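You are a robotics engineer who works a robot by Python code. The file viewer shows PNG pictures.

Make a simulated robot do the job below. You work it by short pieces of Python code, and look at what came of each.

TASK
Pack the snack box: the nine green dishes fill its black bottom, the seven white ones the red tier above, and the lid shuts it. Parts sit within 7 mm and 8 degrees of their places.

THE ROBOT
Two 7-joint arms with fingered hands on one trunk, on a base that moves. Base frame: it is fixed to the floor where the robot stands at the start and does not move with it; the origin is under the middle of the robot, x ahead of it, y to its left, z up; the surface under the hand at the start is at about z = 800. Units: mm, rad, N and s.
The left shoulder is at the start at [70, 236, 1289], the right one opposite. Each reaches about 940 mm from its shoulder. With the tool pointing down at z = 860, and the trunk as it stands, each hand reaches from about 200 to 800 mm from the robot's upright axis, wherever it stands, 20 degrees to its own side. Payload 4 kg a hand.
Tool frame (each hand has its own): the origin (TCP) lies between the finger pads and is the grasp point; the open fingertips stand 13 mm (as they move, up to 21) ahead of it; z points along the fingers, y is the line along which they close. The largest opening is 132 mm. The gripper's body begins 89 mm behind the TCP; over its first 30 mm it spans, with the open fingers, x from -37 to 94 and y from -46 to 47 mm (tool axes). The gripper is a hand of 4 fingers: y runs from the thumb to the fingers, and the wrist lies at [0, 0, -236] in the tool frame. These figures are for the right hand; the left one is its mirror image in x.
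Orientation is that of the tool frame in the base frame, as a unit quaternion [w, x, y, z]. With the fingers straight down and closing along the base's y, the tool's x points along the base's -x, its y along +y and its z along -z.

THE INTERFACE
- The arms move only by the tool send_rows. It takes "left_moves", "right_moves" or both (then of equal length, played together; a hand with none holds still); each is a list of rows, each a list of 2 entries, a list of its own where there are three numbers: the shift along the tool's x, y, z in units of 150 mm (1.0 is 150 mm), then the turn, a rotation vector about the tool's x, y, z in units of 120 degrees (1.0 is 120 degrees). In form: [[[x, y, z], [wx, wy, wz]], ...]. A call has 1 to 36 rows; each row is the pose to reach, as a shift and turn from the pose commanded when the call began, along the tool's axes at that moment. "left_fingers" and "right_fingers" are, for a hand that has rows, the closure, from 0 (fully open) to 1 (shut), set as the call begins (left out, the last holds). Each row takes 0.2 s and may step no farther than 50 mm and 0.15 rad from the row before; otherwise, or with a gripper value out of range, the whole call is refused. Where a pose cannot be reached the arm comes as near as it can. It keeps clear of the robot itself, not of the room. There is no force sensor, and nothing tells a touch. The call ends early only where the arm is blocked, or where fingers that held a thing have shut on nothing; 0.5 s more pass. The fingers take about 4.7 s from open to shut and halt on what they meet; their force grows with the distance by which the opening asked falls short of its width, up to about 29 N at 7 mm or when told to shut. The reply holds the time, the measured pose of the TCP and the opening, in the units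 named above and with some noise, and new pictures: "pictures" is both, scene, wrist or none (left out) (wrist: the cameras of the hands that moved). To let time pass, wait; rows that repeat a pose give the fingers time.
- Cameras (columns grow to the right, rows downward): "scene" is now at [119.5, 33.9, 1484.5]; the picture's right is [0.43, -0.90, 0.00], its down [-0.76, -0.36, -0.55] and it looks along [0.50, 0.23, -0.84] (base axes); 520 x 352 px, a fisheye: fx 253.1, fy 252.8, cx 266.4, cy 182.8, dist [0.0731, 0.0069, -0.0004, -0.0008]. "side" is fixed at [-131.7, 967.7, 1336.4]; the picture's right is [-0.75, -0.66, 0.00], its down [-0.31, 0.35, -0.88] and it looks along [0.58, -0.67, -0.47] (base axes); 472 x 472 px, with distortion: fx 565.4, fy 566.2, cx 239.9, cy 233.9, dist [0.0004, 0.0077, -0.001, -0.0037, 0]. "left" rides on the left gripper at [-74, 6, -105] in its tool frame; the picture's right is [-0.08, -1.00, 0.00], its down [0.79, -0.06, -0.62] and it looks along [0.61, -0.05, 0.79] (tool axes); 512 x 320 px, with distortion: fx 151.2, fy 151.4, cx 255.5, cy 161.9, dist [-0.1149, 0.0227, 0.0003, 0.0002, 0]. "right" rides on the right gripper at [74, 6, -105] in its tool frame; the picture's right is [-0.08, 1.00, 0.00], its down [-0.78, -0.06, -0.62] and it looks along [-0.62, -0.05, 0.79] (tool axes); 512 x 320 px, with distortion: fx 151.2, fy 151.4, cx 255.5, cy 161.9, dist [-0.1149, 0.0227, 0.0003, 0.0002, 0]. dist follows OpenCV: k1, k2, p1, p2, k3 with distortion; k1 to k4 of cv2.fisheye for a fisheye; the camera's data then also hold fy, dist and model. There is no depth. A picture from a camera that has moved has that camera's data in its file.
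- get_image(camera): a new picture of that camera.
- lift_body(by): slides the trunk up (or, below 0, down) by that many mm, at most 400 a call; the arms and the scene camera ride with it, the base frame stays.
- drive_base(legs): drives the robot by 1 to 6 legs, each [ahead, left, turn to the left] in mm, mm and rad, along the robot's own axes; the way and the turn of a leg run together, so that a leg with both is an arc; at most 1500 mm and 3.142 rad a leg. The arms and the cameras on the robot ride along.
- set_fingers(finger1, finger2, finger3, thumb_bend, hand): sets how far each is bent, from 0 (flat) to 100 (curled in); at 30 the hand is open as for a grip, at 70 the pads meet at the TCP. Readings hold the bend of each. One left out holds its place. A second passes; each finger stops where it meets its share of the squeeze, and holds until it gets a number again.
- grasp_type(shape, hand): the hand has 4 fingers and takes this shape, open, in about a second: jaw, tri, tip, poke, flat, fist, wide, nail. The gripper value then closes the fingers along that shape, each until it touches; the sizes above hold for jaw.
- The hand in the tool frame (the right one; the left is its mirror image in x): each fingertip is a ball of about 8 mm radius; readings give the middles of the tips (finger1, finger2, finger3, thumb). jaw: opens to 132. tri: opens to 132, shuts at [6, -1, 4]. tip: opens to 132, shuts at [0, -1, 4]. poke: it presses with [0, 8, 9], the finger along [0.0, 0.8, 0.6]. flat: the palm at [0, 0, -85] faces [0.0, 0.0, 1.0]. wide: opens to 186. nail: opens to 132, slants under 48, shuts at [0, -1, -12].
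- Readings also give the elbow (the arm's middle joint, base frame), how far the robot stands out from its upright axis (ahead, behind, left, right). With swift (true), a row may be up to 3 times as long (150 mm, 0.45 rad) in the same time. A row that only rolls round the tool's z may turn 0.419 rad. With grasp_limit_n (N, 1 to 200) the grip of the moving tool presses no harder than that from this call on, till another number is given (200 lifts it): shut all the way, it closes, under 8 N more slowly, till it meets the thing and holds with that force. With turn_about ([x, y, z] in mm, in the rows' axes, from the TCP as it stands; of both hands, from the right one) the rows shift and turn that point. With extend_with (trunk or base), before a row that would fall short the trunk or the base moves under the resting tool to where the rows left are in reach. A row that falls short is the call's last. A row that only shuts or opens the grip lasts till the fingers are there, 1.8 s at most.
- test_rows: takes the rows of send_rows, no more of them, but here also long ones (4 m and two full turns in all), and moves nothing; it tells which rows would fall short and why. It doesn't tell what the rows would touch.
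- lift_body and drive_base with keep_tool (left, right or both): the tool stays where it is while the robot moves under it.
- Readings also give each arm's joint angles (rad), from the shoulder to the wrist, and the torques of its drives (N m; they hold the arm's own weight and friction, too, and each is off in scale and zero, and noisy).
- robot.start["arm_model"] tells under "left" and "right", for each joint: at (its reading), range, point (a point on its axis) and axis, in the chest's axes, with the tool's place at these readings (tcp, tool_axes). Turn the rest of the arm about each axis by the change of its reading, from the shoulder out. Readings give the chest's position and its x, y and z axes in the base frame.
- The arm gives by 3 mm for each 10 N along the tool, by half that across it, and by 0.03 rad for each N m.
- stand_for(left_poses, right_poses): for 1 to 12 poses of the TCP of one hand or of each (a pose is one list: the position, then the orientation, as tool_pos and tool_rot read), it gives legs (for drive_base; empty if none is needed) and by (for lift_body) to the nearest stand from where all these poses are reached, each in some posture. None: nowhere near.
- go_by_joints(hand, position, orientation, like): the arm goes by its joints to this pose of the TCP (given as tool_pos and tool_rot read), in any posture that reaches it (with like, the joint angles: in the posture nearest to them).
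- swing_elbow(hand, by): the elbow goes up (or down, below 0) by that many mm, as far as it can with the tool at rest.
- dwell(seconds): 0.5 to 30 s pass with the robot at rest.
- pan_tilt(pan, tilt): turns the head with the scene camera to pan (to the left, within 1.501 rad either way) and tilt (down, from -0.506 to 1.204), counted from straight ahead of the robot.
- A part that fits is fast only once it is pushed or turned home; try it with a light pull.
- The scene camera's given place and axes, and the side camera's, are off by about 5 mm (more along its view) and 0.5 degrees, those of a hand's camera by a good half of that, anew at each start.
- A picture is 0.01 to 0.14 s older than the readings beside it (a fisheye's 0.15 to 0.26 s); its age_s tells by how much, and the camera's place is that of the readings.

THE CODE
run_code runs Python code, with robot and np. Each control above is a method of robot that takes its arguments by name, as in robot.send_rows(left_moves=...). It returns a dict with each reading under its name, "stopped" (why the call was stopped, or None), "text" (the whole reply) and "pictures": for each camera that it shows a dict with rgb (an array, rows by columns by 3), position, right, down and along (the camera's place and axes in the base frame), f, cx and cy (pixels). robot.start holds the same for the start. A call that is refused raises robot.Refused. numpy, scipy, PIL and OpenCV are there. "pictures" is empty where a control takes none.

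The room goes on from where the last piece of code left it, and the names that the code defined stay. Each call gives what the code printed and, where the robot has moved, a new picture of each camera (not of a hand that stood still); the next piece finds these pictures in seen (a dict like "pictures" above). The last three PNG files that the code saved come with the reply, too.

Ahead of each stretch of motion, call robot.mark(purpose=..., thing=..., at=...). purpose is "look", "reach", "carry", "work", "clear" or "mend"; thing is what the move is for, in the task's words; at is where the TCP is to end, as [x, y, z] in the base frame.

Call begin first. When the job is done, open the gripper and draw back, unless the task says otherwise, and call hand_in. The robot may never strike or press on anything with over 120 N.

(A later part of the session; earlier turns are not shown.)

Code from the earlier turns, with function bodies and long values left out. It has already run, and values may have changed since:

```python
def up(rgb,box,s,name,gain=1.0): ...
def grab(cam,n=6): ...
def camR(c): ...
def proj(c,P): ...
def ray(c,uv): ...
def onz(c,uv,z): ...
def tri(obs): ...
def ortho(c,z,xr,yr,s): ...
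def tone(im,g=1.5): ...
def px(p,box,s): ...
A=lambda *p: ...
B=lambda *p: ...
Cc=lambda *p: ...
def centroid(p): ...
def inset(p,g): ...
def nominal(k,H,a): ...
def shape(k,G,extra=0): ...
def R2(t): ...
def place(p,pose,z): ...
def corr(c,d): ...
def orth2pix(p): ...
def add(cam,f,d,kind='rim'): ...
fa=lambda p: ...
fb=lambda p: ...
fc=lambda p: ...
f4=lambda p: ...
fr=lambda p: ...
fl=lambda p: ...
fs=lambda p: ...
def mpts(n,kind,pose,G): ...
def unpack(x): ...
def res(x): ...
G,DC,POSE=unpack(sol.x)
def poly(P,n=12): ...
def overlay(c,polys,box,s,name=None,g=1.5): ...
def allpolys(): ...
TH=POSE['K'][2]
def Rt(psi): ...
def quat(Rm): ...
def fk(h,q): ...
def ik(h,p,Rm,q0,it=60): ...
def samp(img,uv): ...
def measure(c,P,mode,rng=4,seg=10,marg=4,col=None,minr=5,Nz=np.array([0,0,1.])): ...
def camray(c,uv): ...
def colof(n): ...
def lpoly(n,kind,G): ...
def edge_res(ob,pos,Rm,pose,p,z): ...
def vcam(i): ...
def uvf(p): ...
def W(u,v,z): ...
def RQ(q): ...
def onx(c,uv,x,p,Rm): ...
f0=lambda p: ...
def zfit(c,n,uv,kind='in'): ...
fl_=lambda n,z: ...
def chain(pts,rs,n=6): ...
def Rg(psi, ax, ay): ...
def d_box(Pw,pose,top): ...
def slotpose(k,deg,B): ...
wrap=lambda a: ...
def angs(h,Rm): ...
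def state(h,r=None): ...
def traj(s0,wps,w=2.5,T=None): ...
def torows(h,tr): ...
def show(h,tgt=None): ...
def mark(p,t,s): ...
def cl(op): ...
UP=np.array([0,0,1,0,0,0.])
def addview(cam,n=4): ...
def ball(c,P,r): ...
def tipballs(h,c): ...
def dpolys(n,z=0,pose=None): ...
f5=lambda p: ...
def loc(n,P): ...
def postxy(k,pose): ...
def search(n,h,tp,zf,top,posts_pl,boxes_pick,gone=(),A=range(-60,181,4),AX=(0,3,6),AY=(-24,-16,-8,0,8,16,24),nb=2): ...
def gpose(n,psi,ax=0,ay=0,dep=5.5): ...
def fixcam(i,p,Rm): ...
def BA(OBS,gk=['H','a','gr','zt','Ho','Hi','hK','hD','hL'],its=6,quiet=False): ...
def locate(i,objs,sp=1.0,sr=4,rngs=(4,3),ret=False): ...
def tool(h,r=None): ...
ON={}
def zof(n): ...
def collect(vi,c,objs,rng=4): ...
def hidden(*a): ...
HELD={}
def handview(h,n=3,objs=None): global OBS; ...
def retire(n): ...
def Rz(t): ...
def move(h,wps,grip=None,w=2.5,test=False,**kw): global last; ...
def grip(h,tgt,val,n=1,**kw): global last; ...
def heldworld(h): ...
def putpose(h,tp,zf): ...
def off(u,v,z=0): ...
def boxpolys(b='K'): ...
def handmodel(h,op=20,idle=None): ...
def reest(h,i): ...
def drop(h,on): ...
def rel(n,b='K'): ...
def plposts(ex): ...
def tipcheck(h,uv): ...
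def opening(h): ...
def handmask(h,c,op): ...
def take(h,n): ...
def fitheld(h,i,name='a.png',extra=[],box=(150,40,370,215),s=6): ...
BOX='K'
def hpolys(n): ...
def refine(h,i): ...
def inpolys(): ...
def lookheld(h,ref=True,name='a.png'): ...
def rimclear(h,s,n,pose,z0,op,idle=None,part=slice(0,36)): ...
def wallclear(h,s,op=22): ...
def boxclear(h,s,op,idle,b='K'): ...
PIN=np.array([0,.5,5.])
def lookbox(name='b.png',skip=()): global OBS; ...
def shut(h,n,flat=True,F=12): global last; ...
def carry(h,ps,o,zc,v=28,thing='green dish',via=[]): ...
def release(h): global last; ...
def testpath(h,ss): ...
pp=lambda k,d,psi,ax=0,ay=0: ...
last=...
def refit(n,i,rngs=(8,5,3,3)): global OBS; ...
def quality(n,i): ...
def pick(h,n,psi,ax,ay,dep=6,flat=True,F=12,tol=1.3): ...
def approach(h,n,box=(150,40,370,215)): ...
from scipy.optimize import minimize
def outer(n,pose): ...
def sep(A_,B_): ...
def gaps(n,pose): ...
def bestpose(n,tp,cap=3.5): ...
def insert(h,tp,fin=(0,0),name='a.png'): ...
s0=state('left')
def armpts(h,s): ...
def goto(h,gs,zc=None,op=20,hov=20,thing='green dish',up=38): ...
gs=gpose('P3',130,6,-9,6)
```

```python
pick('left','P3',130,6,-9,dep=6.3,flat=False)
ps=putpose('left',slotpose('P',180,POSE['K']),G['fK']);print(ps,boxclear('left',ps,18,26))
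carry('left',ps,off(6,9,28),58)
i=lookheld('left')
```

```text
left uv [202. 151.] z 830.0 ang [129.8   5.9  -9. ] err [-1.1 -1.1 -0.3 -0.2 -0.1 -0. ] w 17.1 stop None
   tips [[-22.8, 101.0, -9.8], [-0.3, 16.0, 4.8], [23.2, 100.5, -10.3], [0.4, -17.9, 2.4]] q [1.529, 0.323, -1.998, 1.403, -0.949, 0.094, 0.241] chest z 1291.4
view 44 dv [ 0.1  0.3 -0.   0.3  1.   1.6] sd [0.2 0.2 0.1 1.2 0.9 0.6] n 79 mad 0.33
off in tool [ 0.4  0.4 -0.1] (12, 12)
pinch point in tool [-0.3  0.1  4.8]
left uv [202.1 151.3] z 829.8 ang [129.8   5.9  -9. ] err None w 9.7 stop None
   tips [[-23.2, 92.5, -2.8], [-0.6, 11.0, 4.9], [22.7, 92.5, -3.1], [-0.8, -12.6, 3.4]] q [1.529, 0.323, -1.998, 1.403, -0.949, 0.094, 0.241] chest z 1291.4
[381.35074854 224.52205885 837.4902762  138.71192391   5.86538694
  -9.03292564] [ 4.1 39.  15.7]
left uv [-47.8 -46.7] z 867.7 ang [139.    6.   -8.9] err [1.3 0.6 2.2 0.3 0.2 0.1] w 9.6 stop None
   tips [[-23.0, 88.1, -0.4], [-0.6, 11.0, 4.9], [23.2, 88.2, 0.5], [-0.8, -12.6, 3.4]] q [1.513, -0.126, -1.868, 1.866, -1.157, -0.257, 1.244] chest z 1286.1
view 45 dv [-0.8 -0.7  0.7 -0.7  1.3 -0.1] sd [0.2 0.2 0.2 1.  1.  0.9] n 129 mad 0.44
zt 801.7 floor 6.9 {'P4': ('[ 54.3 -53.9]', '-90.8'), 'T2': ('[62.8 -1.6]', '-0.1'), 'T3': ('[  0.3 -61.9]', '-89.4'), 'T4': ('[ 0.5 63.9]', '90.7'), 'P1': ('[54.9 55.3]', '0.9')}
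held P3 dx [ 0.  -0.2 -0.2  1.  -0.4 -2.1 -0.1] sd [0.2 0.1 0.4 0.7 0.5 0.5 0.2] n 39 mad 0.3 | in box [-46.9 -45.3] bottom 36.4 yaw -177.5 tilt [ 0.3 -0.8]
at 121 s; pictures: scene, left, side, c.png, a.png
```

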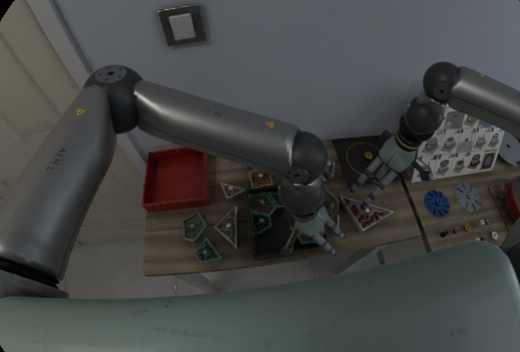

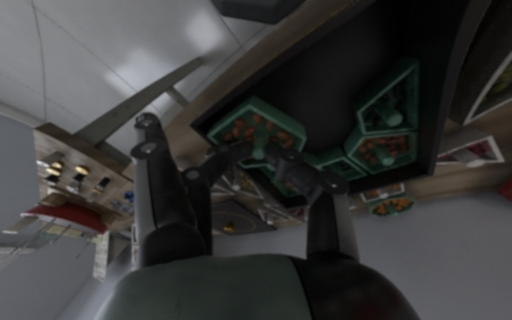

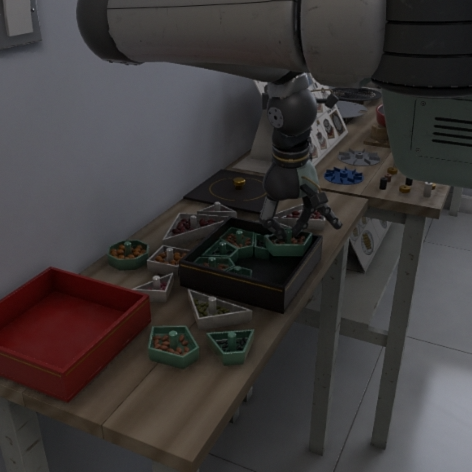

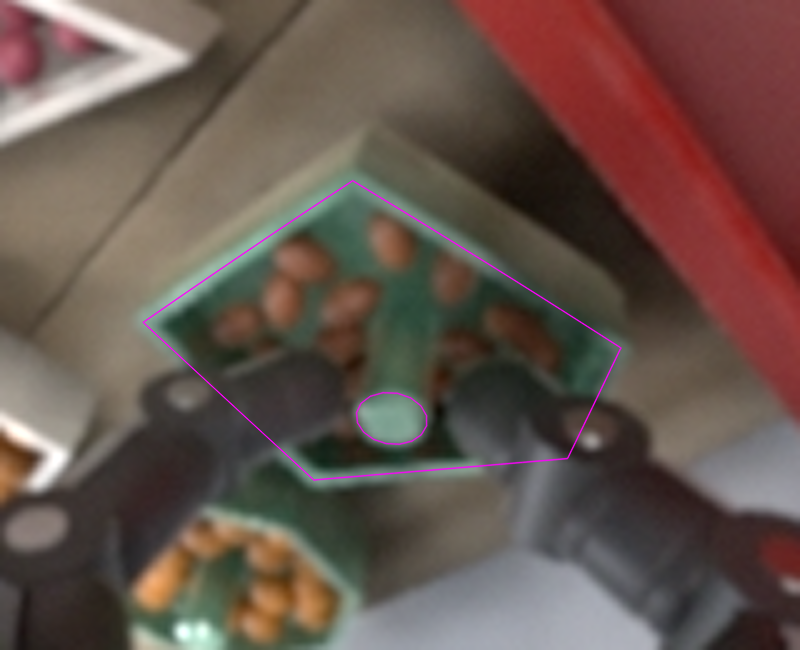

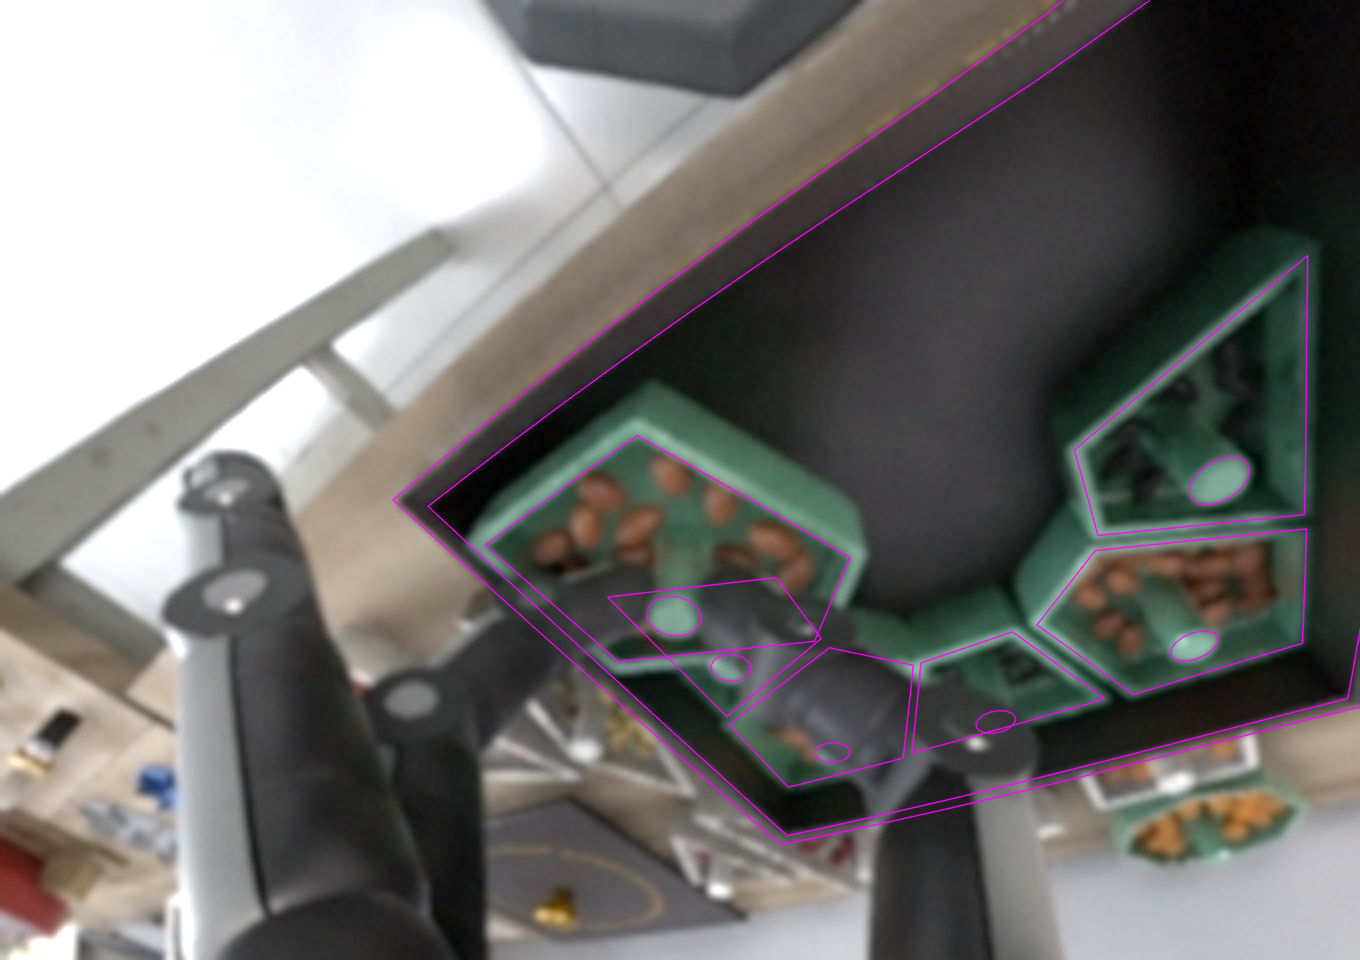

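```python
i=insert('left',slotpose('P',180,POSE['K']),(-.3,-.3))
for psi,ax,ay in[(94,6.5,-13),(91,6.5,-13),(97,6.5,-13)]:
    s=gpose('T1',psi,ax,ay,6);s2=pp('T',180,psi-121.7,ax,ay)
    print((psi,ax,ay),boxclear('left',s2,18,4),round(rimclear('left',s,'T1',POSE['T1'],G['zt'],18),1),armpts('left',s2)[0].round(2))
```

```text
best shift [ 2.9 13.6] 0.0 {'-u': 3.9, 'T3': 3.9}
left uv [-56.2 -55.7] z 837.3 ang [136.3   6.1  -9.2] err [-0.8  0.7  0.6 -0.1  0.1 -0.3] w 9.6 stop None
   tips [[-23.0, 88.1, -0.4], [-0.6, 11.0, 4.9], [23.2, 88.2, 0.5], [-0.8, -12.6, 3.4]] q [1.456, -0.159, -1.92, 1.808, -1.11, -0.298, 1.164] chest z 1286.2
view 46 dv [-0.6 -0.3  0.1 -0.9  1.   1.3] sd [0.3 0.2 0.2 0.9 1.1 0.9] n 113 mad 0.49
held P3 dx [ 0.1 -0.4 -0.2  0.3 -0.7 -1.7 -0.2] sd [0.3 0.3 0.6 1.3 0.6 0.8 0.3] n 29 mad 0.32 | in box [-55.6 -54.4] bottom 6.8 yaw 179.3 tilt [ 0.7 -0.3]
(94, 6.5, -13) [25.   5.1  8.4] 1.0 [ 1.61 -0.36 -2.07  1.57 -1.2   0.25 -1.7 ]
(91, 6.5, -13) [25.7  3.7  8.4] 1.6 [ 1.61 -0.37 -2.07  1.57 -1.21  0.25 -1.75]
(97, 6.5, -13) [24.2  6.7  6.2] 0.4 [ 1.61 -0.35 -2.06  1.57 -1.19  0.25 -1.65]
at 124 s; pictures: scene, left, side, a.png
```

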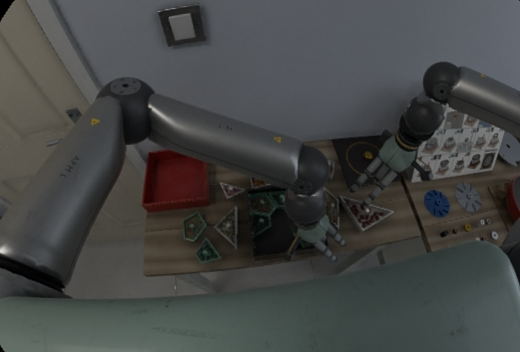

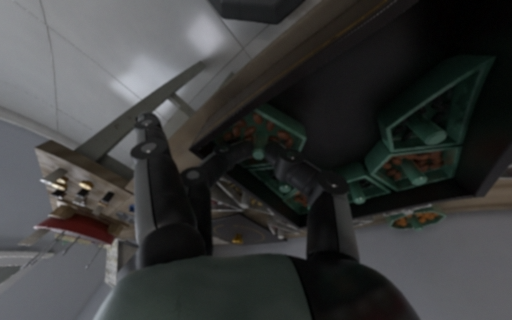

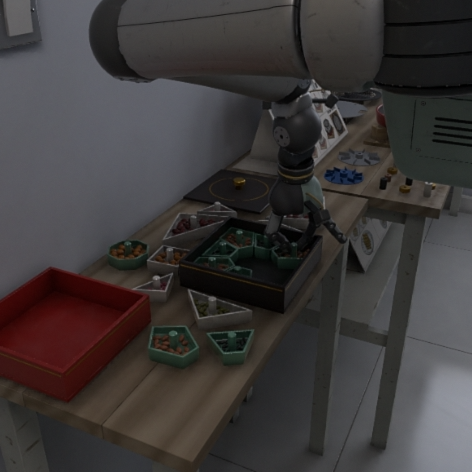

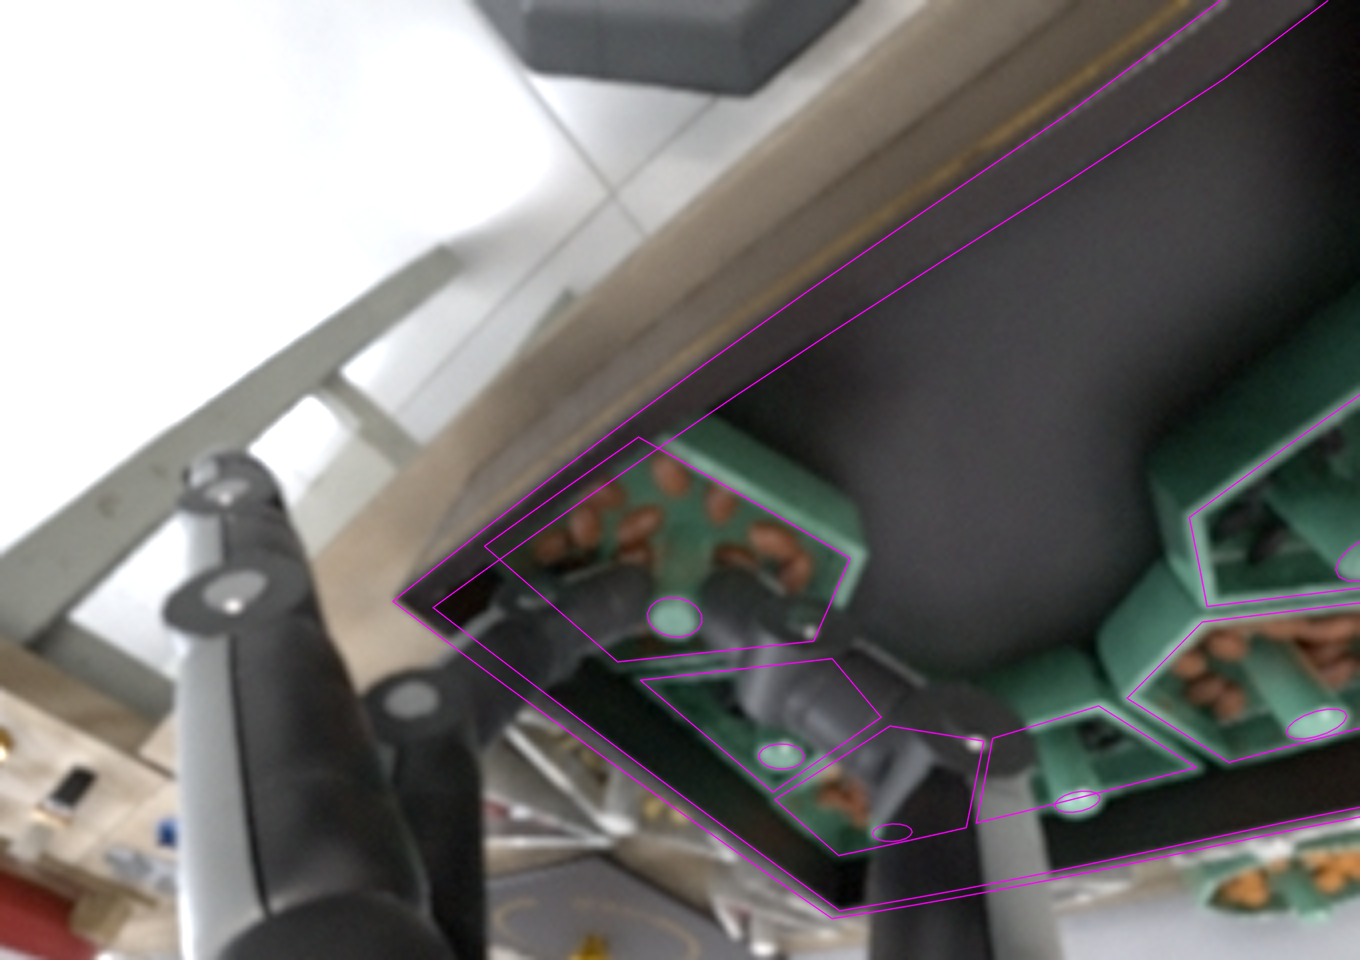

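```python
s0=state('left');mark('clear','green dish',s0+UP*45);release('left')
gs=gpose('T1',94,6.5,-13,6);s2=pp('T',180,94-121.7,6.5,-13)
testpath('left',[s0+UP*58,gs+UP*60,gs,gs+UP*60,.5*(gs+s2)+UP*60,s2+UP*58+off(8,8),s2,s2+[0,0,0,-4,0,0]])
goto('left',gs)
lookbox(skip=['T1','P2']);i=approach('left','T1')
```

```text
left uv [-56.2 -57.1] z 836.8 ang [136.3   6.1  -9.2] err None w 17.7 stop None
   tips [[-23.5, 94.9, -6.1], [-0.2, 15.7, 4.8], [23.3, 95.4, -5.9], [0.1, -17.7, 3.1]] q [1.454, -0.159, -1.922, 1.806, -1.108, -0.3, 1.162] chest z 1286.1
[8.0, 65.0, 8.0, 65.0] 17.4
every row is in reach
left fingertips at the last pose, as now bent (base frame): [[407.0, 357.0, 853.0], [362.0, 289.0, 839.0], [363.0, 368.0, 864.0], [353.0, 256.0, 837.0]]
left uv [-65.5 219.3] z 849.7 ang [ 94.2   6.7 -13. ] err [-0.9 -0.8 -1.   0.2  0.2  0. ] w 17.9 stop None
   tips [[-23.2, 101.6, -11.3], [-0.2, 15.7, 4.8], [23.1, 102.1, -12.2], [0.1, -17.7, 3.1]] q [1.559, 0.761, -2.093, 2.327, -0.941, -0.243, -0.058] chest z 1287.9
view 47 dv [-0.3 -0.5 -0.1 -0.5  0.5  0.9] sd [0.8 0.8 0.5 1.  1.1 0.6] n 361 mad 0.4
view 48 dv [ 0.1  0.   0.   0.   0.1 -0. ] sd [0.3 0.3 0.3 0.2 0.3 0.4] n 268 mad 0.26
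{'P4': ('[ 54.4 -53.9]', '-90.9'), 'T2': ('[62.8 -1.6]', '-0.2'), 'T3': ('[  0.3 -61.8]', '-89.4'), 'T4': ('[ 0.5 63.9]', '90.5'), 'P1': ('[54.9 55.3]', '1.0'), 'P3': ('[-55.4 -54.6]', '179.1')} [-0.6 -1.5] -0.43
view 49 dv [ 0.5 -0.2 -0.3  0.1  2.4 -0.1] sd [0.2 0.2 0.2 1.1 1.  0.9] n 92 mad 0.46
post top in tool [-3.3 -1.4 17.8] yaw -58.4 zt 801.9 [-2.5  1.3  0.6 -5.2 -0.9  3.1]
quality (10, 10)
at 129 s; pictures: scene, left, side, b.png, a.png
```

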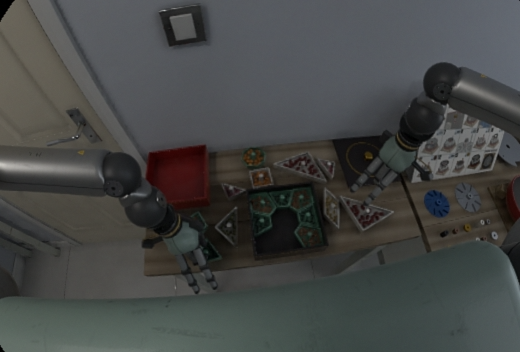

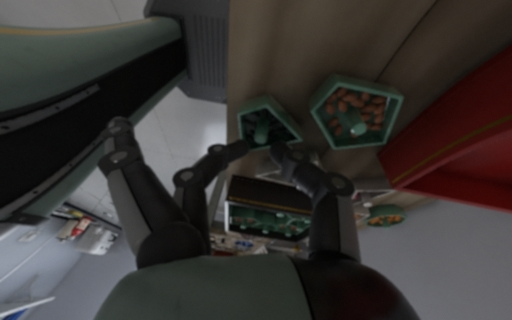

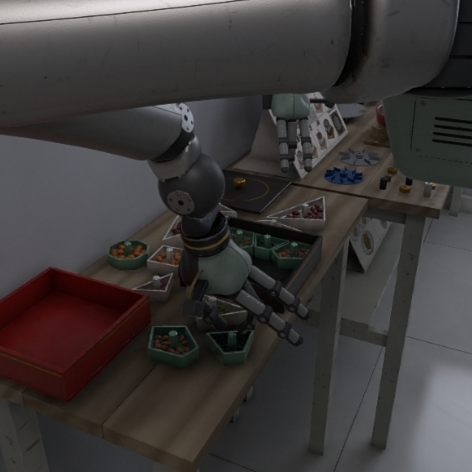

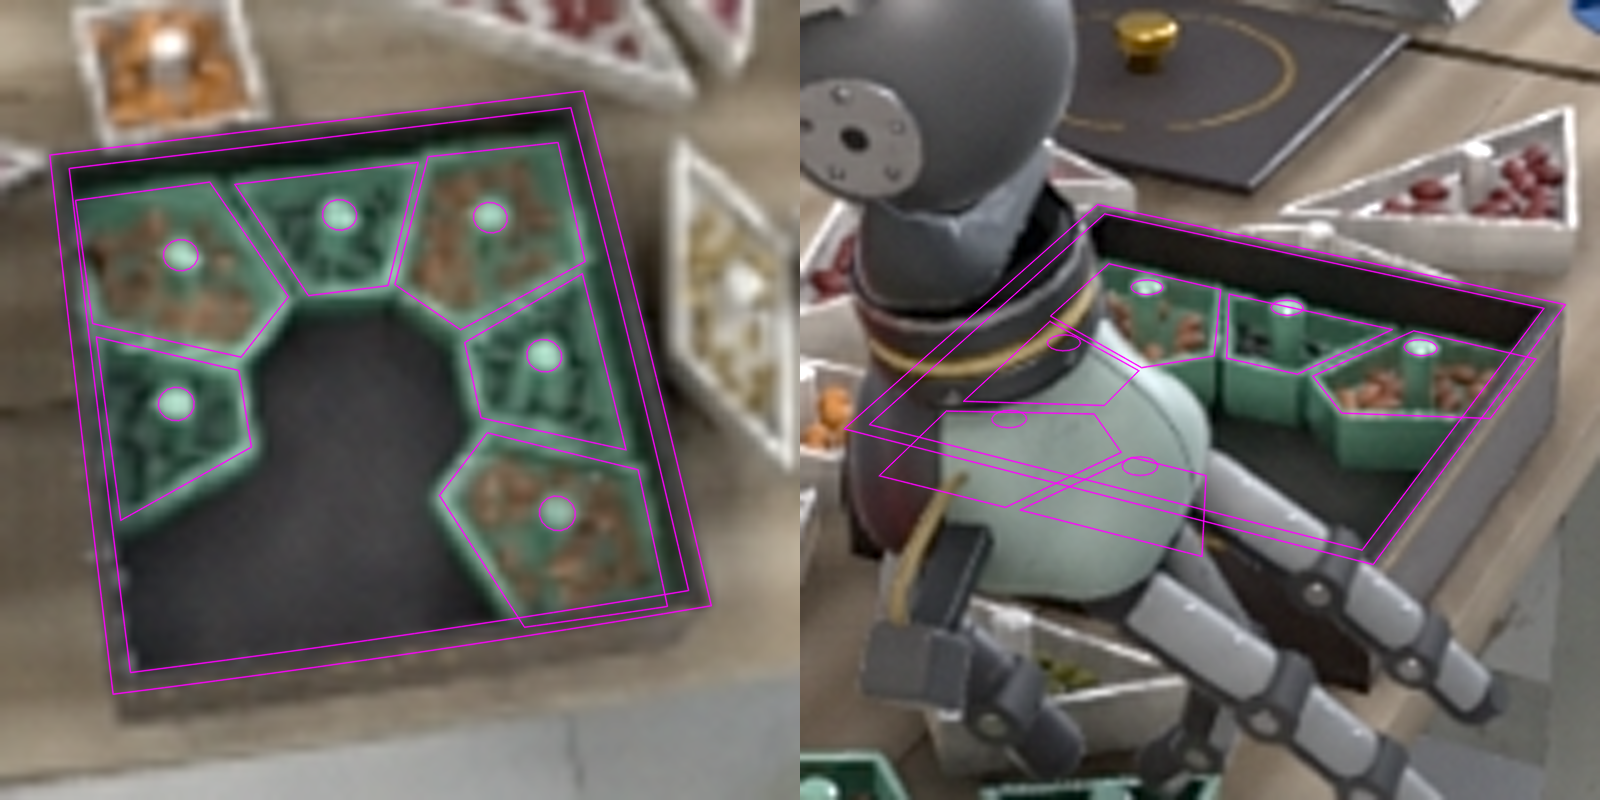

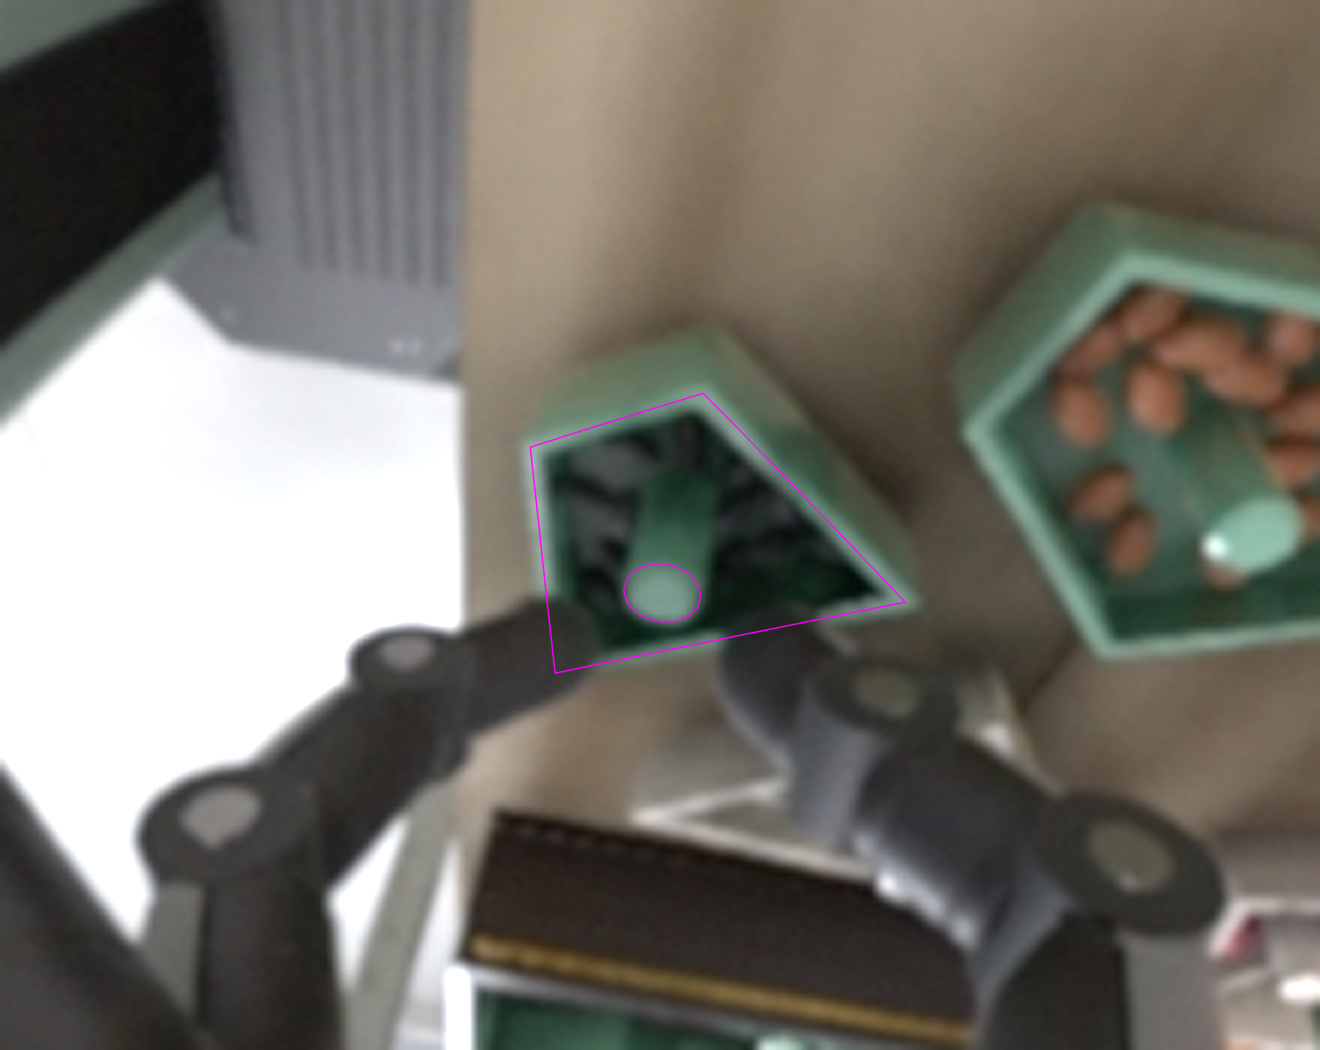

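```python
pick('left','T1',94,6.5,-13,dep=6,flat=True)
ps=putpose('left',slotpose('T',180,POSE['K']),G['fK']);print(ps,boxclear('left',ps,18,4))
carry('left',ps,off(8,8,27),58)
i=lookheld('left');print(last['left_bend'])
```

```text
left uv [-64.2 220.8] z 832.4 ang [ 93.9   6.1 -13. ] err [-0.   1.   1.5 -0.1 -0.4  0. ] w 18.2 stop None
   tips [[-23.2, 101.6, -11.3], [-0.2, 15.7, 4.8], [23.1, 102.1, -12.2], [0.1, -17.7, 3.1]] q [1.511, 0.754, -2.108, 2.288, -0.911, -0.279, -0.113] chest z 1287.9
view 50 dv [ 0.6 -0.3  0.9  0.2  1.  -0.9] sd [0.2 0.2 0.2 1.2 1.  0.9] n 86 mad 0.4
off in tool [-0.2 -1.1 -0.6] (7, 7)
pinch point in tool [0.2 1.6 5.6]
left uv [-64.1 220.7] z 832.3 ang [ 93.9   6.1 -13. ] err None w 8.0 stop None
   tips [[-22.9, 95.6, -6.4], [0.4, 10.5, 4.3], [23.2, 95.1, -5.6], [-0.5, -12.6, 3.3]] q [1.511, 0.754, -2.108, 2.288, -0.911, -0.279, -0.112] chest z 1287.9
[357.40017587 273.63686608 838.2739031  -28.20663689   6.05937173
 -12.9884516 ] [25.2  5.1  8.1]
left uv [-58.6   6.7] z 864.2 ang [-27.9   5.9 -13.2] err [-1.8  0.4 -1.1  0.3 -0.2 -0.2] w 99.5 stop None
   tips [[-23.4, 98.3, -8.6], [0.4, 10.5, 4.3], [23.1, 99.4, -9.3], [-0.5, -12.6, 3.3]] q [1.698, -0.34, -2.056, 1.632, -1.166, 0.305, -1.676] chest z 1290.6
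view 51 dv [-0.5 -0.1 -0.3 -0.4 -0.5  1.6] sd [0.2 0.2 0.1 1.3 0.9 0.9] n 90 mad 0.46
zt 801.8 floor 7.0 {'P4': ('[ 54.3 -53.8]', '-90.9'), 'T2': ('[62.8 -1.6]', '-0.2'), 'T3': ('[  0.3 -61.8]', '-89.2'), 'T4': ('[ 0.5 64. ]', '90.5'), 'P1': ('[54.8 55.4]', '0.8'), 'P3': ('[-55.4 -54.5]', '179.5')}
held T1 dx [ 0.1 -1.8 -0.   0.5 -1.6  2.7 -0.5] sd [0.3 0.2 0.6 1.5 0.8 1.4 0.2] n 26 mad 0.45 | in box [-57.5   6. ] bottom 33.4 yaw 177.7 tilt [-0.3  1.6]
[5.0, 68.0, 5.0, 67.0]
at 138 s; pictures: scene, left, side, c.png, a.png
```

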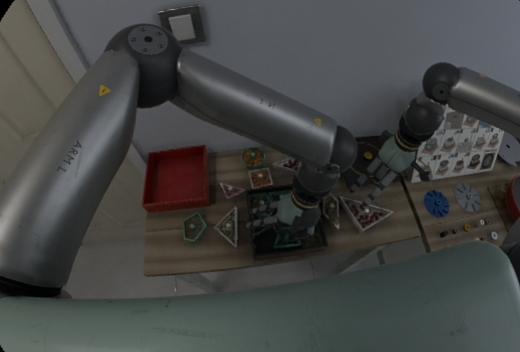

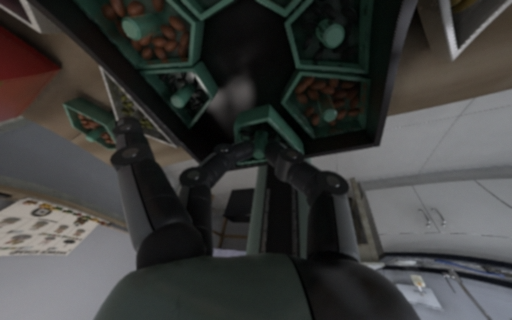

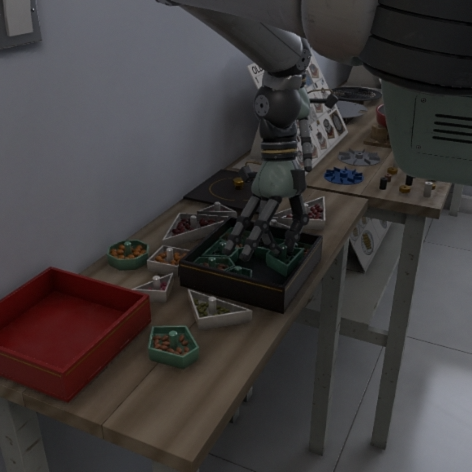

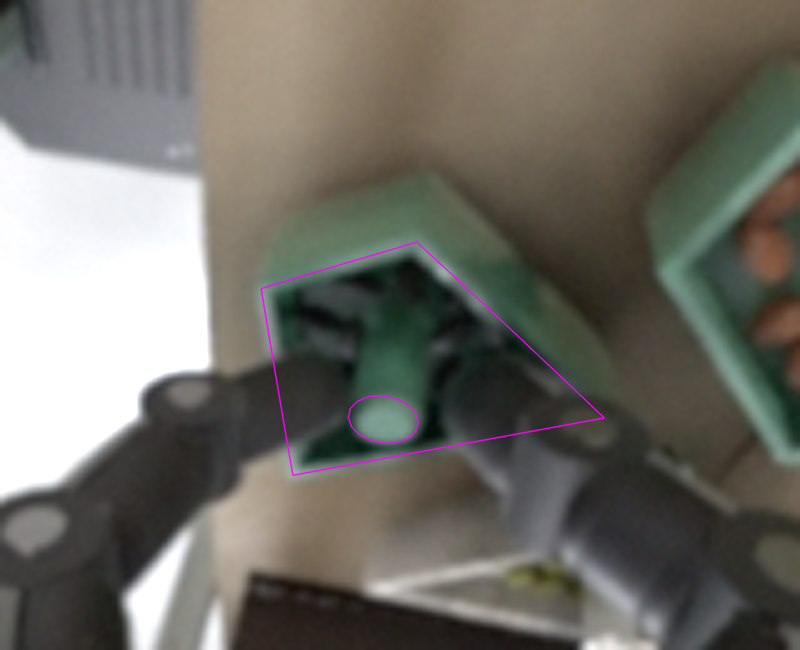

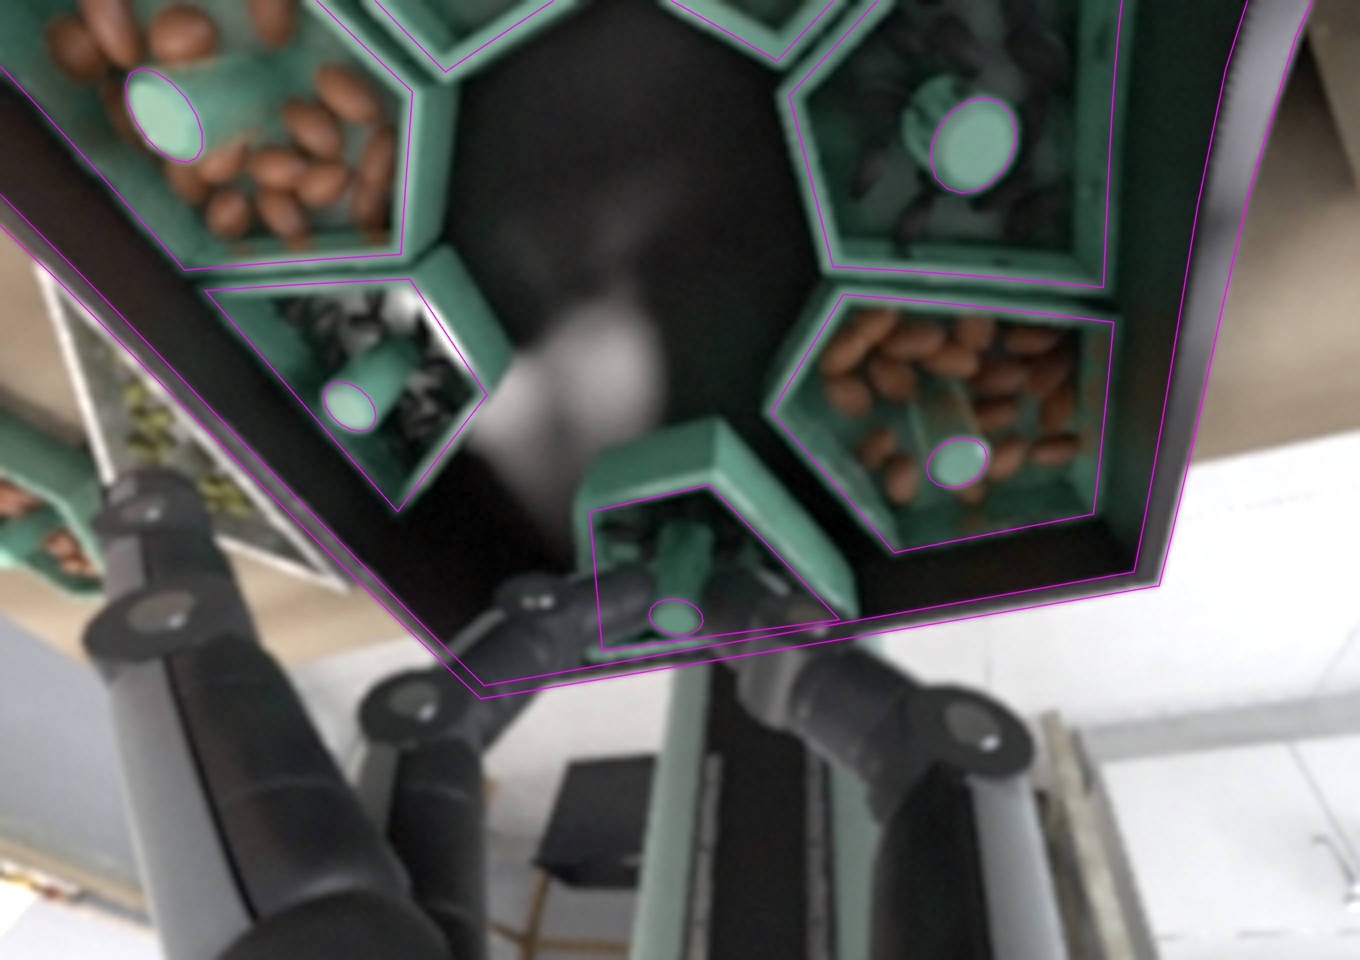

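```python
ps=putpose('left',slotpose('T',180,POSE['K']),G['fK']);bc=boxclear('left',ps+off(-.7,-1.2,-.6),18,5);print(bc);assert bc.min()>2.5
i=insert('left',slotpose('T',180,POSE['K']),(-.7,-1.2))
```

```text
[24.6  6.5  6.9]
best shift [3.4 4.3] 0.0 {'-u': 4.4, 'P3': 4.5}
left uv [-64.4  -1.9] z 838.5 ang [-26.1   6.1 -13.4] err [ 0.7 -0.4  0.8 -0.5  0.2 -0.1] w 99.5 stop None
   tips [[-23.4, 98.3, -8.6], [0.4, 10.5, 4.3], [23.1, 99.4, -9.3], [-0.5, -12.6, 3.3]] q [1.599, -0.354, -2.054, 1.566, -1.208, 0.246, -1.681] chest z 1288.7
view 52 dv [-0.8  0.5  0.5 -1.3  0.8  0.2] sd [0.2 0.2 0.1 1.3 0.9 0.8] n 73 mad 0.54
held T1 dx [ 0.4 -2.  -0.3  0.7  0.1  3.3 -0.5] sd [0.4 0.2 0.6 1.5 2.1 1.4 0.3] n 24 mad 0.52 | in box [-65.2  -1.3] bottom 7.5 yaw 179.1 tilt [1.4 0.8]
at 141 s; pictures: scene, left, side, a.png
```

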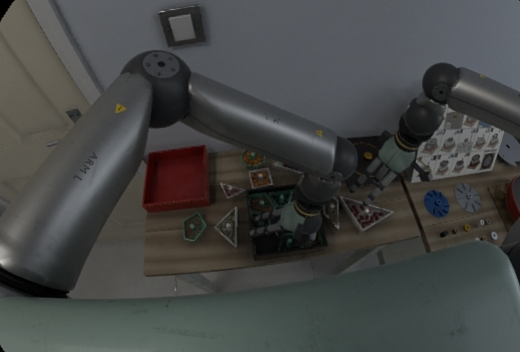

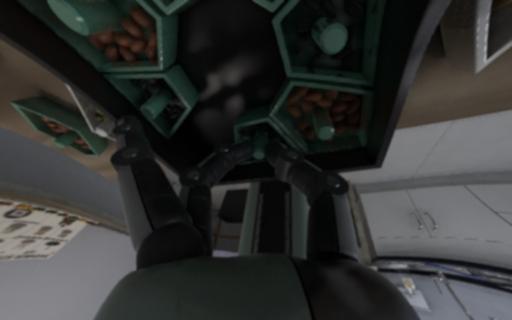

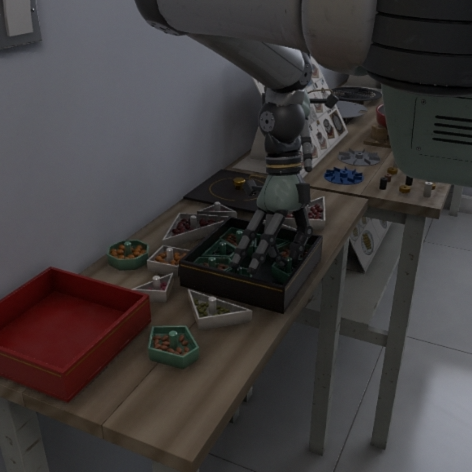

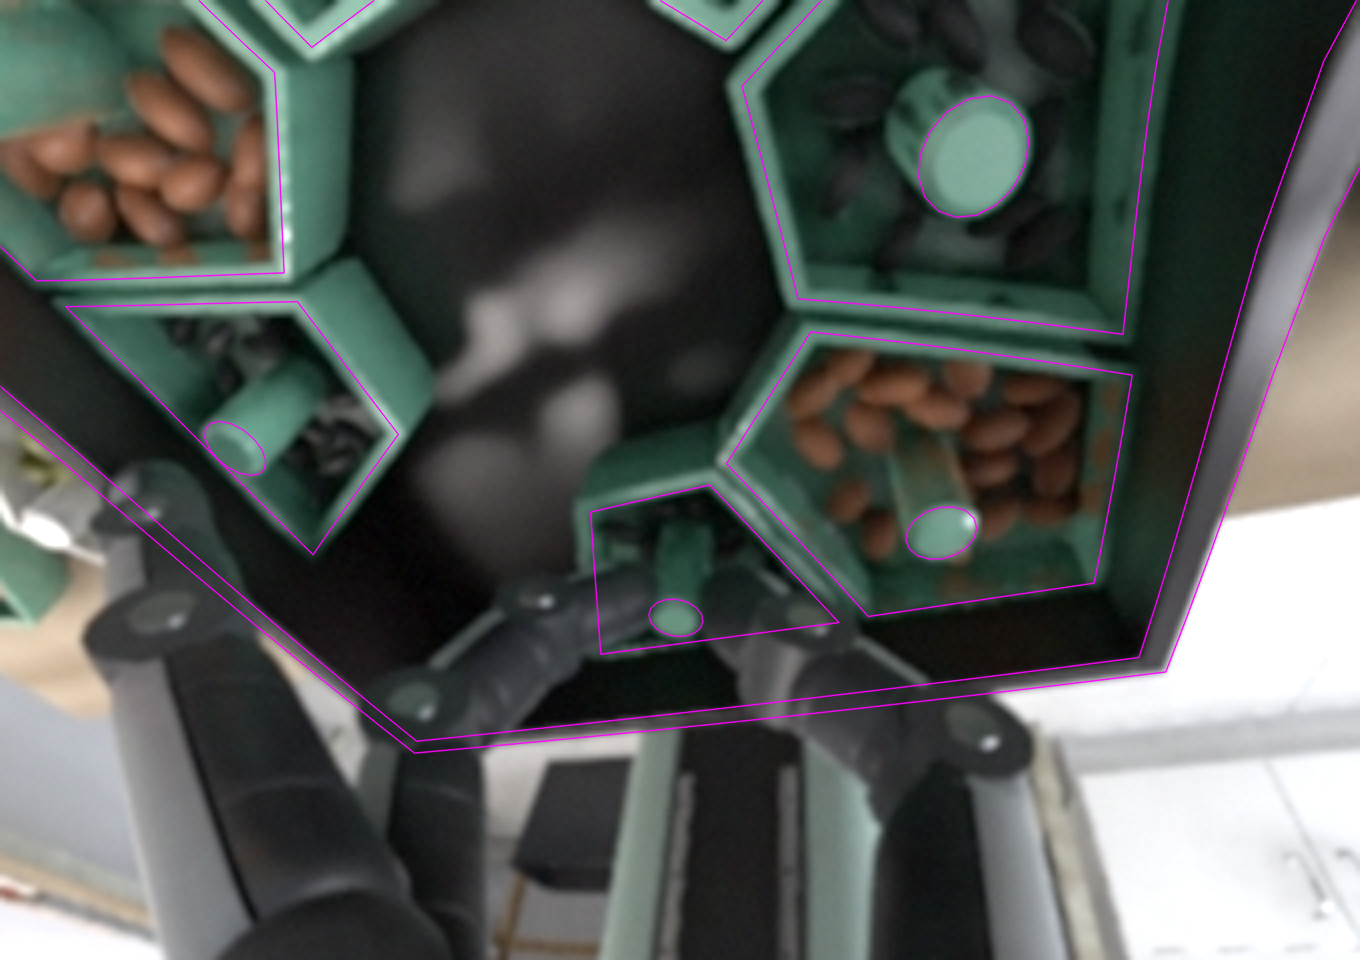

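```python
s0=state('left');mark('clear','green dish',s0+UP*45);release('left')
gs=gpose('P2',71.4,2,0,6.5);s2=pp('P',90,225,2,0)
testpath('left',[s0+UP*58,gs+UP*60,gs,gs+UP*60,.5*(gs+s2)+UP*60,s2+UP*58+off(5,-5),s2,s2+[0,0,0,4,0,0]])
goto('left',gs)
lookbox(skip=['P2']);i=approach('left','P2')
```

```text
left uv [-64.5  -1.6] z 838.5 ang [-26.1   6.1 -13.4] err None w 109.0 stop None
   tips [[-22.6, 103.1, -12.9], [0.7, 15.5, 5.8], [23.0, 103.1, -13.0], [-0.3, -18.1, 4.5]] q [1.597, -0.354, -2.056, 1.566, -1.208, 0.244, -1.682] chest z 1288.7
[1.0, 65.0, 1.0, 65.0] 17.6
left hand would fall short: row 6, 7, 8 (row 6: the arm would meet the robot's body; short by 5.0 mm and 0.227 rad; another posture of the arm reaches the last pose; with extend_with the robot looks for a place from which the rows are in reach)
left fingertips at the last pose, as now bent (base frame): [[434.0, 266.0, 859.0], [366.0, 323.0, 837.0], [454.0, 307.0, 859.0], [335.0, 337.0, 837.0]]
left uv [-56.3  29.1] z 896.0 ang [-15.3   5.5 -11.9] err [-0.9  1.8 -0.6 -0.2 -0.2 -0.1] w 109.2 stop None
   tips [[-22.6, 103.1, -12.9], [0.7, 15.5, 5.8], [23.0, 103.1, -13.0], [-0.3, -18.1, 4.5]] q [1.702, -0.185, -1.95, 1.772, -1.225, 0.262, -1.466] chest z 1290.3
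left uv [ 11.6 252.3] z 849.3 ang [72.   1.9  0. ] err [-0.8 -0.8 -1.   0.6 -0.1  0. ] w 20.1 stop None
   tips [[-22.9, 101.9, -12.7], [0.3, 18.3, 4.9], [22.8, 102.4, -12.1], [-0.1, -19.6, 4.0]] q [1.602, 0.593, -2.044, 2.131, -1.176, -0.187, -0.398] chest z 1287.2
view 53 dv [-0.1 -0.3  0.2 -0.3  0.7  0.7] sd [0.8 0.8 0.5 1.  1.1 0.6] n 380 mad 0.37
view 54 dv [ 0.1 -0.   0.  -0.1  0.  -0.1] sd [0.3 0.2 0.3 0.2 0.3 0.4] n 324 mad 0.3
{'P4': ('[ 54.3 -53.7]', '-91.0'), 'T2': ('[62.8 -1.6]', '-0.1'), 'T3': ('[  0.2 -61.8]', '-89.1'), 'T4': ('[ 0.5 64.1]', '90.5'), 'P1': ('[54.6 55.4]', '0.8'), 'P3': ('[-55.5 -54.4]', '179.4'), 'T1': ('[-64.3  -2.2]', '178.3')} [-0.6 -1.7] -0.38
view 55 dv [ 0.4  0.2 -0.1 -0.9  0.4 -0.8] sd [0.2 0.2 0.2 1.  1.2 0.9] n 80 mad 0.31
post top in tool [-1.1  0.3 18.1] yaw -63.6 zt 801.6 [-2.6  1.1  0.9 -5.4 -0.6  2.7]
quality (15, 15)
at 148 s; pictures: scene, left, side, b.png, a.png
```

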